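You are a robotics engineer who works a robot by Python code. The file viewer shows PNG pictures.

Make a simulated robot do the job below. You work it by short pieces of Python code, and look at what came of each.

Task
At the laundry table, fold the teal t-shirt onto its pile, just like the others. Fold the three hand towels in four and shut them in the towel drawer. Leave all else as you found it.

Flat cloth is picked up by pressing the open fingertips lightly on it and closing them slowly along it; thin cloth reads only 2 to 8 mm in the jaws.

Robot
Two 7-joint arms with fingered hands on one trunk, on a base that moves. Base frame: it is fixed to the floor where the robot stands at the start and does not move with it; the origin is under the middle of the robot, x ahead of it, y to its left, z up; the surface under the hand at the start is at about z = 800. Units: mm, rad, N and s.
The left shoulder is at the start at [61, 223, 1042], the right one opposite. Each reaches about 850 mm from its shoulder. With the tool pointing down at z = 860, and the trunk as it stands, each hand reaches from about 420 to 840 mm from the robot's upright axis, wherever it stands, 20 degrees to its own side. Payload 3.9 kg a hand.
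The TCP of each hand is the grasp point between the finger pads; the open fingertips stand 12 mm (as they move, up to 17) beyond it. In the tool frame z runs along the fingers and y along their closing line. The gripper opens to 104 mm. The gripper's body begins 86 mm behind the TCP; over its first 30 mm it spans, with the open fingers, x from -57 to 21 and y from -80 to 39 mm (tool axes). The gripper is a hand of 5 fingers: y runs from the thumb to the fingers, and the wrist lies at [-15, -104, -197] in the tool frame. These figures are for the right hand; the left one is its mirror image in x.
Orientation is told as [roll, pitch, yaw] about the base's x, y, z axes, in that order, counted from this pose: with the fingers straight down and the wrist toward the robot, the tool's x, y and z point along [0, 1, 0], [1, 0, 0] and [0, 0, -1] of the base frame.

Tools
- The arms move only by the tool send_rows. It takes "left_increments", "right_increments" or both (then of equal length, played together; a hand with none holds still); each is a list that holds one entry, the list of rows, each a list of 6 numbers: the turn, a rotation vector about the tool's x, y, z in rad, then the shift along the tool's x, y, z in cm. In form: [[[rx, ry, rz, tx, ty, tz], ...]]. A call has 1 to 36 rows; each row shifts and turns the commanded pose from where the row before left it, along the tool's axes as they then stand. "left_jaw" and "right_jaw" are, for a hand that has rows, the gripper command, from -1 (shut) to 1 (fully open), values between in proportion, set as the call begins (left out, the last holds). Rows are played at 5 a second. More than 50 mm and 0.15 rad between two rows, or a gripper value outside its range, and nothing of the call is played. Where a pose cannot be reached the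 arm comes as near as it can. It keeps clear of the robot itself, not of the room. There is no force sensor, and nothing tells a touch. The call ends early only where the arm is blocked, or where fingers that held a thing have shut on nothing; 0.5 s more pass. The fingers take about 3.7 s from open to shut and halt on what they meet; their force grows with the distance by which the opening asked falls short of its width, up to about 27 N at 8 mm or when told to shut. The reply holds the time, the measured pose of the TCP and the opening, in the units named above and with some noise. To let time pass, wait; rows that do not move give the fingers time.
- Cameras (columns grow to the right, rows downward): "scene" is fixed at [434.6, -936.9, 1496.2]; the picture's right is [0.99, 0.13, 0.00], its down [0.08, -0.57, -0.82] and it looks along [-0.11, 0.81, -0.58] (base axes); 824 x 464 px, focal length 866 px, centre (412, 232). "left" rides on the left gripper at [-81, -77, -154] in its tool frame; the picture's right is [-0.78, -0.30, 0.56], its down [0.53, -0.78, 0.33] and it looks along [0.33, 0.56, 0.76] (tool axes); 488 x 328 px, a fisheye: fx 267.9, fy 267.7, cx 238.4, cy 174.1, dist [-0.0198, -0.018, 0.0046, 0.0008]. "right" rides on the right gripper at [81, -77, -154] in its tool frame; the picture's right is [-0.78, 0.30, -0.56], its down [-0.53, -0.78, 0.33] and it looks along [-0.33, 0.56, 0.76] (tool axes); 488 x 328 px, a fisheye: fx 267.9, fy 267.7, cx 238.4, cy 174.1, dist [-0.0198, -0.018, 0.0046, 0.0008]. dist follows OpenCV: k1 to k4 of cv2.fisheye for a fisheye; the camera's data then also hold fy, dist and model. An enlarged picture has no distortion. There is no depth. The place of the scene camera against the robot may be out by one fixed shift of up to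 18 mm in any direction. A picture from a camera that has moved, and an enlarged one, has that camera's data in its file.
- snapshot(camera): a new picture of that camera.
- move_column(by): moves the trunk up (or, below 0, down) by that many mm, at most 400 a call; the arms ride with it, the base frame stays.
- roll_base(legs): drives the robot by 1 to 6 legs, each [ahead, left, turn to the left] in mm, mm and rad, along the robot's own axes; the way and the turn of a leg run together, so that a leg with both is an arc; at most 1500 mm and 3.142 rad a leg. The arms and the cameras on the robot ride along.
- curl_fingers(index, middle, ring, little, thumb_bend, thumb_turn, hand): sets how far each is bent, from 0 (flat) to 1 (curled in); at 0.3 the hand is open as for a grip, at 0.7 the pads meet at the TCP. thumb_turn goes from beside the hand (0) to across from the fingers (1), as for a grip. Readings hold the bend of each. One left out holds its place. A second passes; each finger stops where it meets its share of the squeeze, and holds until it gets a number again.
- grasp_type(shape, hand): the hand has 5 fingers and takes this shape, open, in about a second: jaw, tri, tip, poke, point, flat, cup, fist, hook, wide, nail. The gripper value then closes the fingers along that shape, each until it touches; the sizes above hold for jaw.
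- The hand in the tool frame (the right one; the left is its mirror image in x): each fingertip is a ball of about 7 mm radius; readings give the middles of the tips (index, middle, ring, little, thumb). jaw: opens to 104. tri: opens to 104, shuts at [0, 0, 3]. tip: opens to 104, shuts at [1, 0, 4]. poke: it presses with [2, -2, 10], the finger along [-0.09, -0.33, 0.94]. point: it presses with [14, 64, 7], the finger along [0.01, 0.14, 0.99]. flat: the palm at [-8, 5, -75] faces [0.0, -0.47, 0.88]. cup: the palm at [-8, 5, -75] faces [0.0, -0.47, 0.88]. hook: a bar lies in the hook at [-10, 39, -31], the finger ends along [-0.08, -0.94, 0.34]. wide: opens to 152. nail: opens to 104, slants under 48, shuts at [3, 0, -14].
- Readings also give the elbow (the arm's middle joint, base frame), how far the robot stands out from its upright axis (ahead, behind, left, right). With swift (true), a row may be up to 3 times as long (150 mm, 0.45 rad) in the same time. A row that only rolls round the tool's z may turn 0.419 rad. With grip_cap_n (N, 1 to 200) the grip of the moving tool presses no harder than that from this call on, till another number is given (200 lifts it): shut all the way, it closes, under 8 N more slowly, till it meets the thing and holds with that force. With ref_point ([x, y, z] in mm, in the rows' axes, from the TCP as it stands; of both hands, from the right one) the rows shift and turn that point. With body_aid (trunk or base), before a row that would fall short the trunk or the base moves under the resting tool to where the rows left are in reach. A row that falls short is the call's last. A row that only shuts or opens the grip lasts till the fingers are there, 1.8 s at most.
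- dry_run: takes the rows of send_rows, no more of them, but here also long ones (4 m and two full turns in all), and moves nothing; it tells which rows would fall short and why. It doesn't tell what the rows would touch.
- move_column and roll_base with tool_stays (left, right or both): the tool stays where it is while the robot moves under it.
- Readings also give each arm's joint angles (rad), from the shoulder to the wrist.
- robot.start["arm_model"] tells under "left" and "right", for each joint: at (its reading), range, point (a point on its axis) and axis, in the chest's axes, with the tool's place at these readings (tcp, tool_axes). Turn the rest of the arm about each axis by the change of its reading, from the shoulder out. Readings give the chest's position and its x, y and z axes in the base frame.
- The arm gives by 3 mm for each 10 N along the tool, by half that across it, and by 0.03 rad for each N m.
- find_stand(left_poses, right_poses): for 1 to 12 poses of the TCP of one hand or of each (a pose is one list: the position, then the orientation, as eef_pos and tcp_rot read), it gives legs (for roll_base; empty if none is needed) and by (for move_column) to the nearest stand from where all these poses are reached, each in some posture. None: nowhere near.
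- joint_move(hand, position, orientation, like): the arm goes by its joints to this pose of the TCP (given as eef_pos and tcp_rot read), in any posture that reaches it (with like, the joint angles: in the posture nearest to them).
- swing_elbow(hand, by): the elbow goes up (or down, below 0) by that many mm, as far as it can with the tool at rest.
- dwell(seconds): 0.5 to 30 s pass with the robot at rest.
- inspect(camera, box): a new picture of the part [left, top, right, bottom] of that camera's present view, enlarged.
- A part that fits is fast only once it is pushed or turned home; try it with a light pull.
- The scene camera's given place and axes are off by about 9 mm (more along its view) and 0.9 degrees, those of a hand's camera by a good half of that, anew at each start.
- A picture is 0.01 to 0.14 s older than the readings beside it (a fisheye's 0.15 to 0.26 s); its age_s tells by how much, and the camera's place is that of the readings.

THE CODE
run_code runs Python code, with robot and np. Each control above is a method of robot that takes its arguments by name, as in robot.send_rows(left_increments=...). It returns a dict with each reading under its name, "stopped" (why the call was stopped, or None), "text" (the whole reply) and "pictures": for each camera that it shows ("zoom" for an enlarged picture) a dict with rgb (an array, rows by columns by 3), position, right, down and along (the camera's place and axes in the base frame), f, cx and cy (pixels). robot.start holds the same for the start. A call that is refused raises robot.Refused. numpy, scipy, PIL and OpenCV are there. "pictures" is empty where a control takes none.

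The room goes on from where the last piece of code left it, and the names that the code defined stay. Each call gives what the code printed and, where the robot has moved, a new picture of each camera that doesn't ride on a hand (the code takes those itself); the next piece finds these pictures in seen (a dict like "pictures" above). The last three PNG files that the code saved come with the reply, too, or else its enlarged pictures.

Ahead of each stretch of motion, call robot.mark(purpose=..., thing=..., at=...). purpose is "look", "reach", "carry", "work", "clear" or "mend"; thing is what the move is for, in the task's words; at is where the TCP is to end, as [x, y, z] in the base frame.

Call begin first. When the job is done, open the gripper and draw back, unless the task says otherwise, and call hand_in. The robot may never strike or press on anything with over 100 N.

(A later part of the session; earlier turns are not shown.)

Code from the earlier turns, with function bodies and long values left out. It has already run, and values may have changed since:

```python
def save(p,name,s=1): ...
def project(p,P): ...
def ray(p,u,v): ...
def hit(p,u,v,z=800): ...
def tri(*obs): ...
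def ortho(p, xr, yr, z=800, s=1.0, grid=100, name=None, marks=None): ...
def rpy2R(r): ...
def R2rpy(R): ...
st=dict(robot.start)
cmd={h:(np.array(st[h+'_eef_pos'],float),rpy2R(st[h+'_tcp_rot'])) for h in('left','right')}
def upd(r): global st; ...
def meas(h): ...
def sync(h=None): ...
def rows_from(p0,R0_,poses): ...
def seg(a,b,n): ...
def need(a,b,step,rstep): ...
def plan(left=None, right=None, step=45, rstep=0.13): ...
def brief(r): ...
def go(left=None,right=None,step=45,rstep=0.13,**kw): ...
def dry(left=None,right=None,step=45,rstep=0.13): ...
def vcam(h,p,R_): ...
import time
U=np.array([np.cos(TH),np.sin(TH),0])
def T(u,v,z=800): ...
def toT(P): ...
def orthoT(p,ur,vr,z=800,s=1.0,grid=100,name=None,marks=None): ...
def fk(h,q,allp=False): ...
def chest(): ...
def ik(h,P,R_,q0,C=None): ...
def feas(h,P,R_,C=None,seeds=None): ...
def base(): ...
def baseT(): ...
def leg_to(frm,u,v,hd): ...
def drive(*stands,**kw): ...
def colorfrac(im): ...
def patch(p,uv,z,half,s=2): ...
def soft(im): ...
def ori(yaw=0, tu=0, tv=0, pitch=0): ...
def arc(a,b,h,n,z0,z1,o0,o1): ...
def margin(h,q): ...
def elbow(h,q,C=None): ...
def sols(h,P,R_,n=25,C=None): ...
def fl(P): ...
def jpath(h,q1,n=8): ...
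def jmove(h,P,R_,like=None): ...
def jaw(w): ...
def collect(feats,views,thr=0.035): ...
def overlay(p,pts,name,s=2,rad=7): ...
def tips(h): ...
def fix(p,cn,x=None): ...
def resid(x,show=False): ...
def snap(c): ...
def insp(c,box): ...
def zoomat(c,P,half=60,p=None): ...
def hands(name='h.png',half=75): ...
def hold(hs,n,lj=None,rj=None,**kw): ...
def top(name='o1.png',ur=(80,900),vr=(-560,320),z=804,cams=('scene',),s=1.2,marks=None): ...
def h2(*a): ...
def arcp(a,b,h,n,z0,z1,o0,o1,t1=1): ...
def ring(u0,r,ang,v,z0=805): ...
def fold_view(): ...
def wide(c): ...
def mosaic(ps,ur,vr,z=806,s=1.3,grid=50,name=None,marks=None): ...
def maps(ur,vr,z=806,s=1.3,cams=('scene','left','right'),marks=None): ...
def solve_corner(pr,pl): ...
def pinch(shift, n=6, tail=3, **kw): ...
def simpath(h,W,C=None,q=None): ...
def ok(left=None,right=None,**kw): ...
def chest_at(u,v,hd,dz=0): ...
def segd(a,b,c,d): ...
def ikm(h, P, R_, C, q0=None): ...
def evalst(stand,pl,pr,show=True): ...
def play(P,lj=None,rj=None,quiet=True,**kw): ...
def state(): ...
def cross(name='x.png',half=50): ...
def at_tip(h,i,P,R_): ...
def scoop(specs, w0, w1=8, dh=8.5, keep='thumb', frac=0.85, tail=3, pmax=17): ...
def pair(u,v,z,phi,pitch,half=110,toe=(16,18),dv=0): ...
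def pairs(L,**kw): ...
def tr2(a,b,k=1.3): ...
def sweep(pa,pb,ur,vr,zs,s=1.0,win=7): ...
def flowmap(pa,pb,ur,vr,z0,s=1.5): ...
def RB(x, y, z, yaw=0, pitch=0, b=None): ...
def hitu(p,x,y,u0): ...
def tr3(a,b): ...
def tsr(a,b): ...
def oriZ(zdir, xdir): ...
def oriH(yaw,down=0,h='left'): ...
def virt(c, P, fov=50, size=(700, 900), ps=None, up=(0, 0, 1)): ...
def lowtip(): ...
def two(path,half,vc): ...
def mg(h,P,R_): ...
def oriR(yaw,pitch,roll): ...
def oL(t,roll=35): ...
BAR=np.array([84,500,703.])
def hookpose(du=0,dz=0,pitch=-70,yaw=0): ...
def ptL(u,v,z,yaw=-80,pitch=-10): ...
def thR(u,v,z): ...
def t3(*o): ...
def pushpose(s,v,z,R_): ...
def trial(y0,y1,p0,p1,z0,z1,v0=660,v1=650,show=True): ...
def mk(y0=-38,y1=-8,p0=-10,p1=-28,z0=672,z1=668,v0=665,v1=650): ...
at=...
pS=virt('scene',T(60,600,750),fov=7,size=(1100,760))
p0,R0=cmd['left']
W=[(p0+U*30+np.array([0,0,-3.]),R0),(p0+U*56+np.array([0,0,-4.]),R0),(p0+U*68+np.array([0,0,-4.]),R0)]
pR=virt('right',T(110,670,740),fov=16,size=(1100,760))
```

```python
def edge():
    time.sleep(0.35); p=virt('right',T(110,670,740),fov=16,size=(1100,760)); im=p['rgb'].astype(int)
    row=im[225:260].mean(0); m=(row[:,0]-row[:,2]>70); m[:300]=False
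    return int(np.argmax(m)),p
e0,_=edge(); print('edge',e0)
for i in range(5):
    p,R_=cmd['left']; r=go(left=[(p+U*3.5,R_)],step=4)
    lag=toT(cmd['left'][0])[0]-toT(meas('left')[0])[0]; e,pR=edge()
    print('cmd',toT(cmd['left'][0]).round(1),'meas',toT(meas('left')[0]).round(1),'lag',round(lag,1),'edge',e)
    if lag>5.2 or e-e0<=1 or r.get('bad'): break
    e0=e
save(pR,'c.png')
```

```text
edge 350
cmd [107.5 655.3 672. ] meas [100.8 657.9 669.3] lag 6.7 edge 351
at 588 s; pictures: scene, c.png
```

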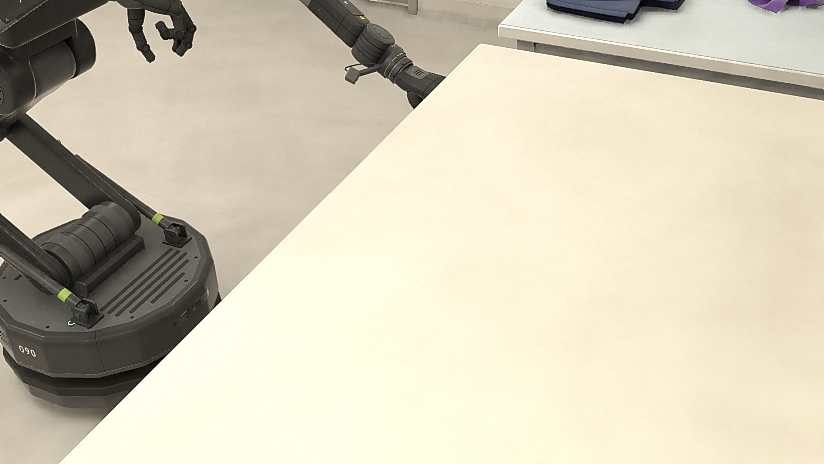

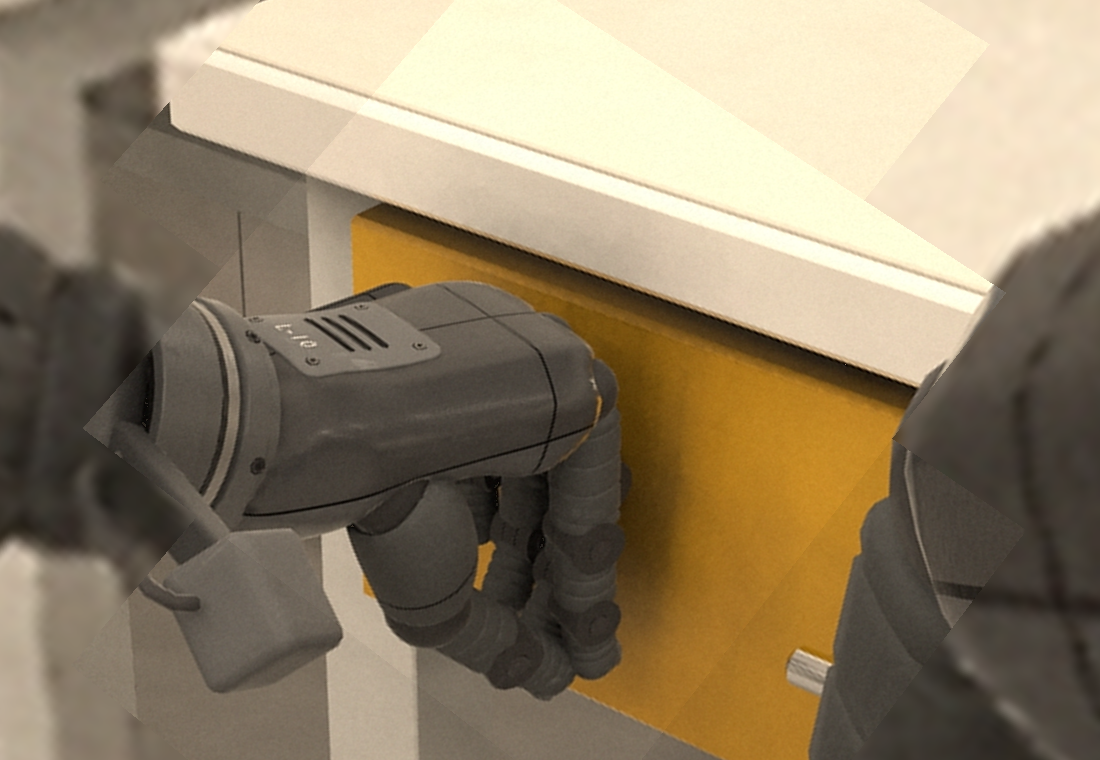

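```python
robot.mark(purpose='clear',thing='towel drawer',at=fl(T(-130,665,800)))
p,R_=cmd['left']
WL=[(p-U*25,R_),(T(10,658,690),ori(-14,pitch=-18)),(T(-70,662,740),ori(-20,pitch=-10)),(T(-130,665,800),ori(-25,pitch=-5))]
print(ok(WL,None,step=[13,25,35,35]))
r=go(left=WL[:1],step=13)
r=go(left=WL[1:],right=[cmd['right']]*3,step=[22,28,24],lj=1,rj=1); state()
time.sleep(1.5)
pL=virt('left',T(120,520,700),fov=50,size=(1100,760)); save(pL,'a.png')
pR=virt('right',T(110,670,740),fov=16,size=(1100,760)); save(pR,'b.png')
save(snap('right'),'c.png',2)
```

```text
True
left [-130.8, 665.6, 800.6] cmd [-130.0, 665.0, 800.0] w 99.9 gap i/m 118.0 118.5 elbow [-447.0, 923.0, 1089.0] q [2.07, 1.04, -2.15, 1.91, 1.16, -0.59, 0.68]
right [-263.2, 312.5, 913.4] cmd [-262.8, 312.3, 913.1] w 96.9 gap i/m 115.9 117.9 elbow [-417.0, -52.0, 1012.0] q [1.56, 0.95, -1.1, 2.19, 1.55, -1.25, 0.19]
at 596 s; pictures: scene, a.png, b.png, c.png
```

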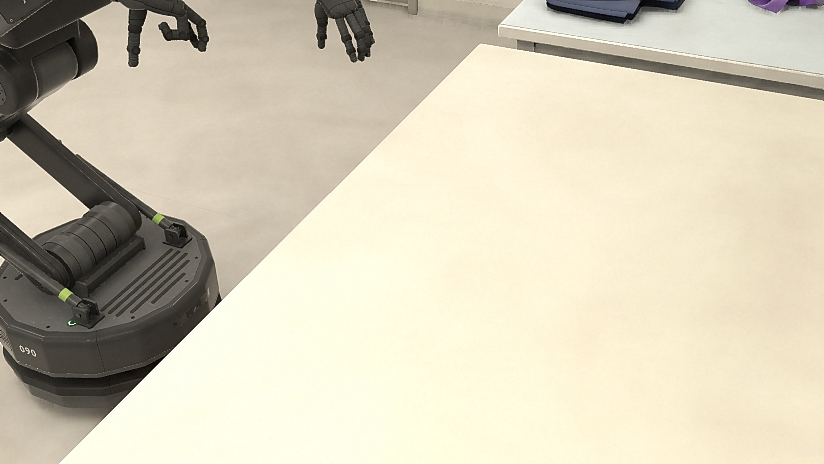

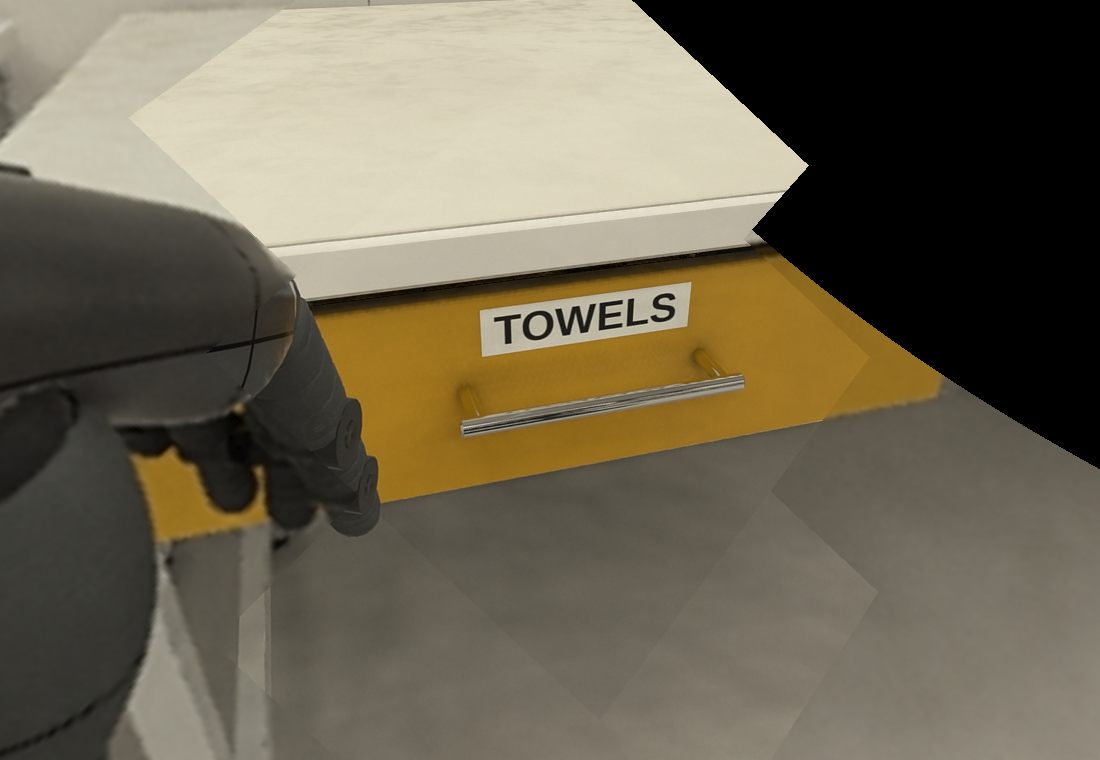

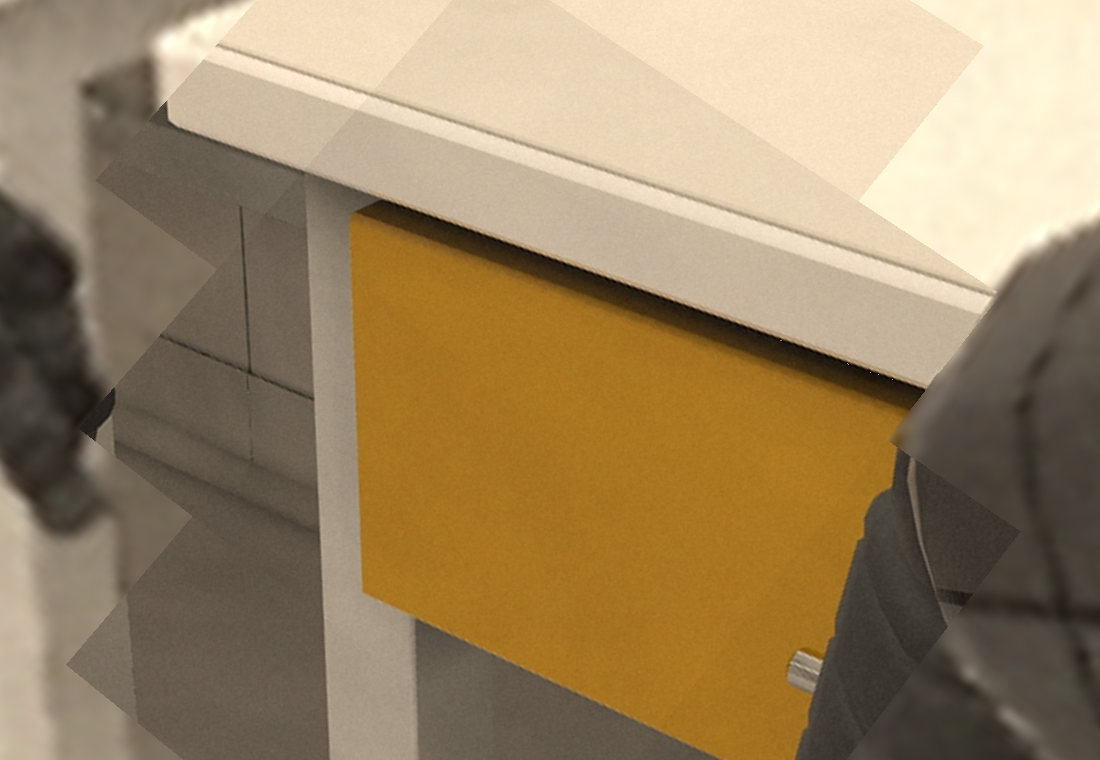

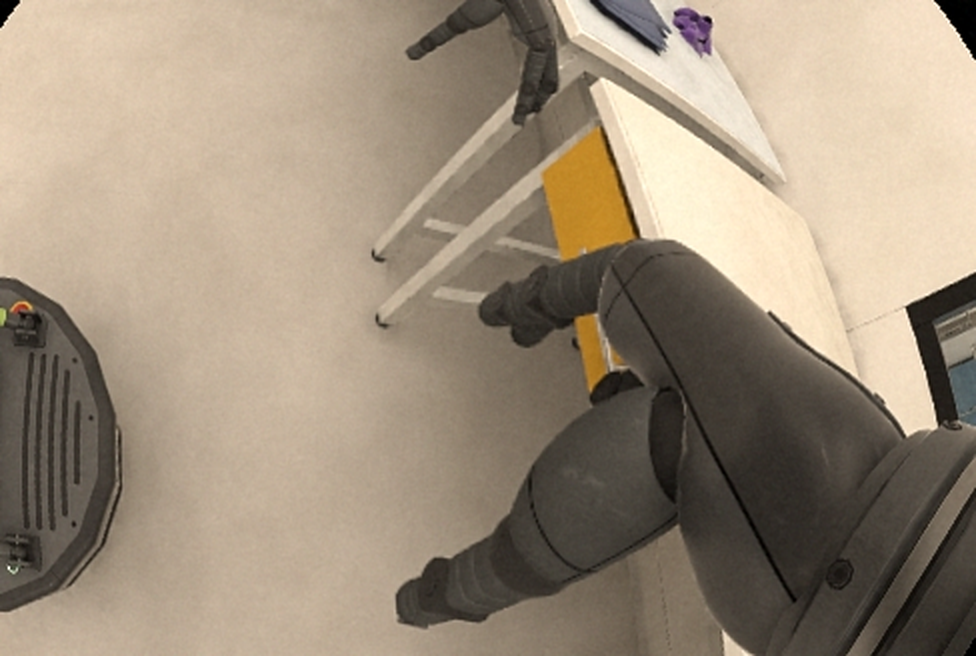

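```python
print('BAR before opening',BAR)
t3((pL,463,430),(pR,792,664))
print('bar ends at z=701:',toT(hit(pL,463,430,701)).round(),toT(hit(pL,744,382,701)).round())
print('panel top-left',toT(hit(pR,350,213,756)).round())
pz=zoomat('left',T(120,560,760),30); save(pz,'a.png',2)
```

```text
BAR before opening [ 84. 500. 703.]
[ 86. 577. 702.] [1.2, 1.2]
bar ends at z=701: [ 86. 577. 701.] [ 85. 418. 701.]
panel top-left [129. 757. 756.]
at 598 s; pictures: a.png
```

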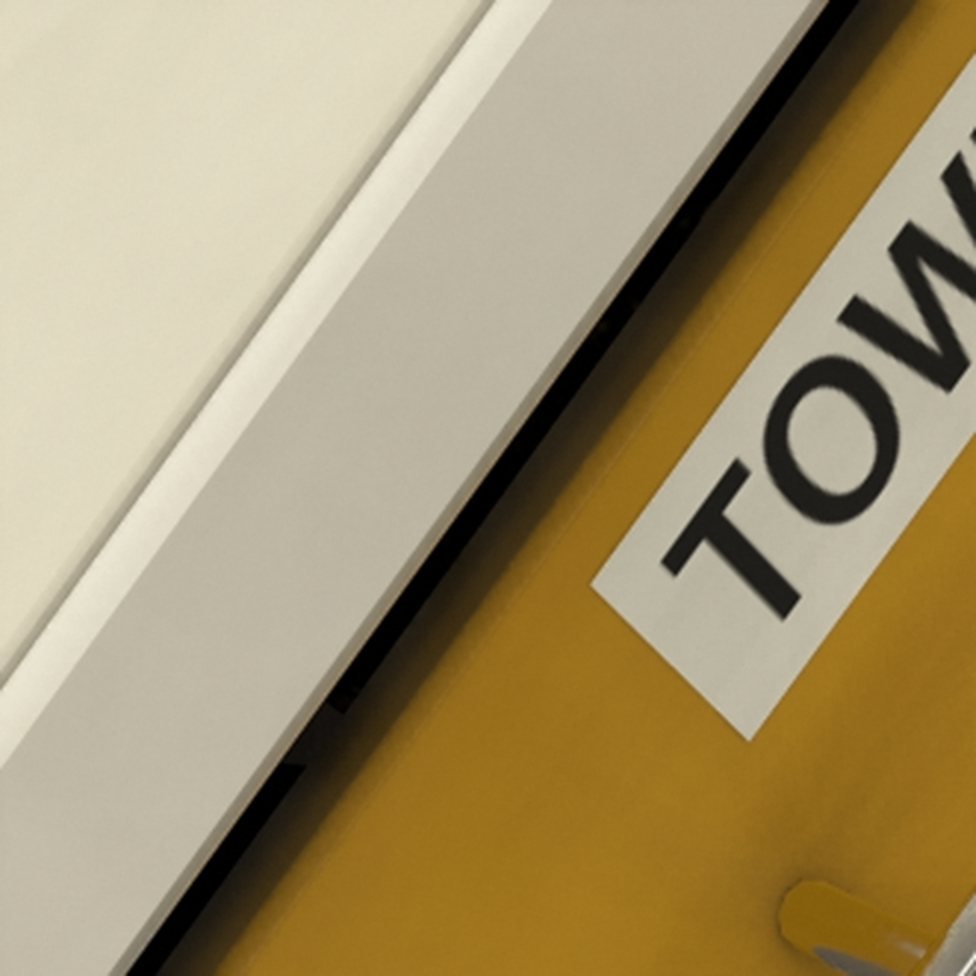

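Request:
hand_in()

```text
Handed in.
```

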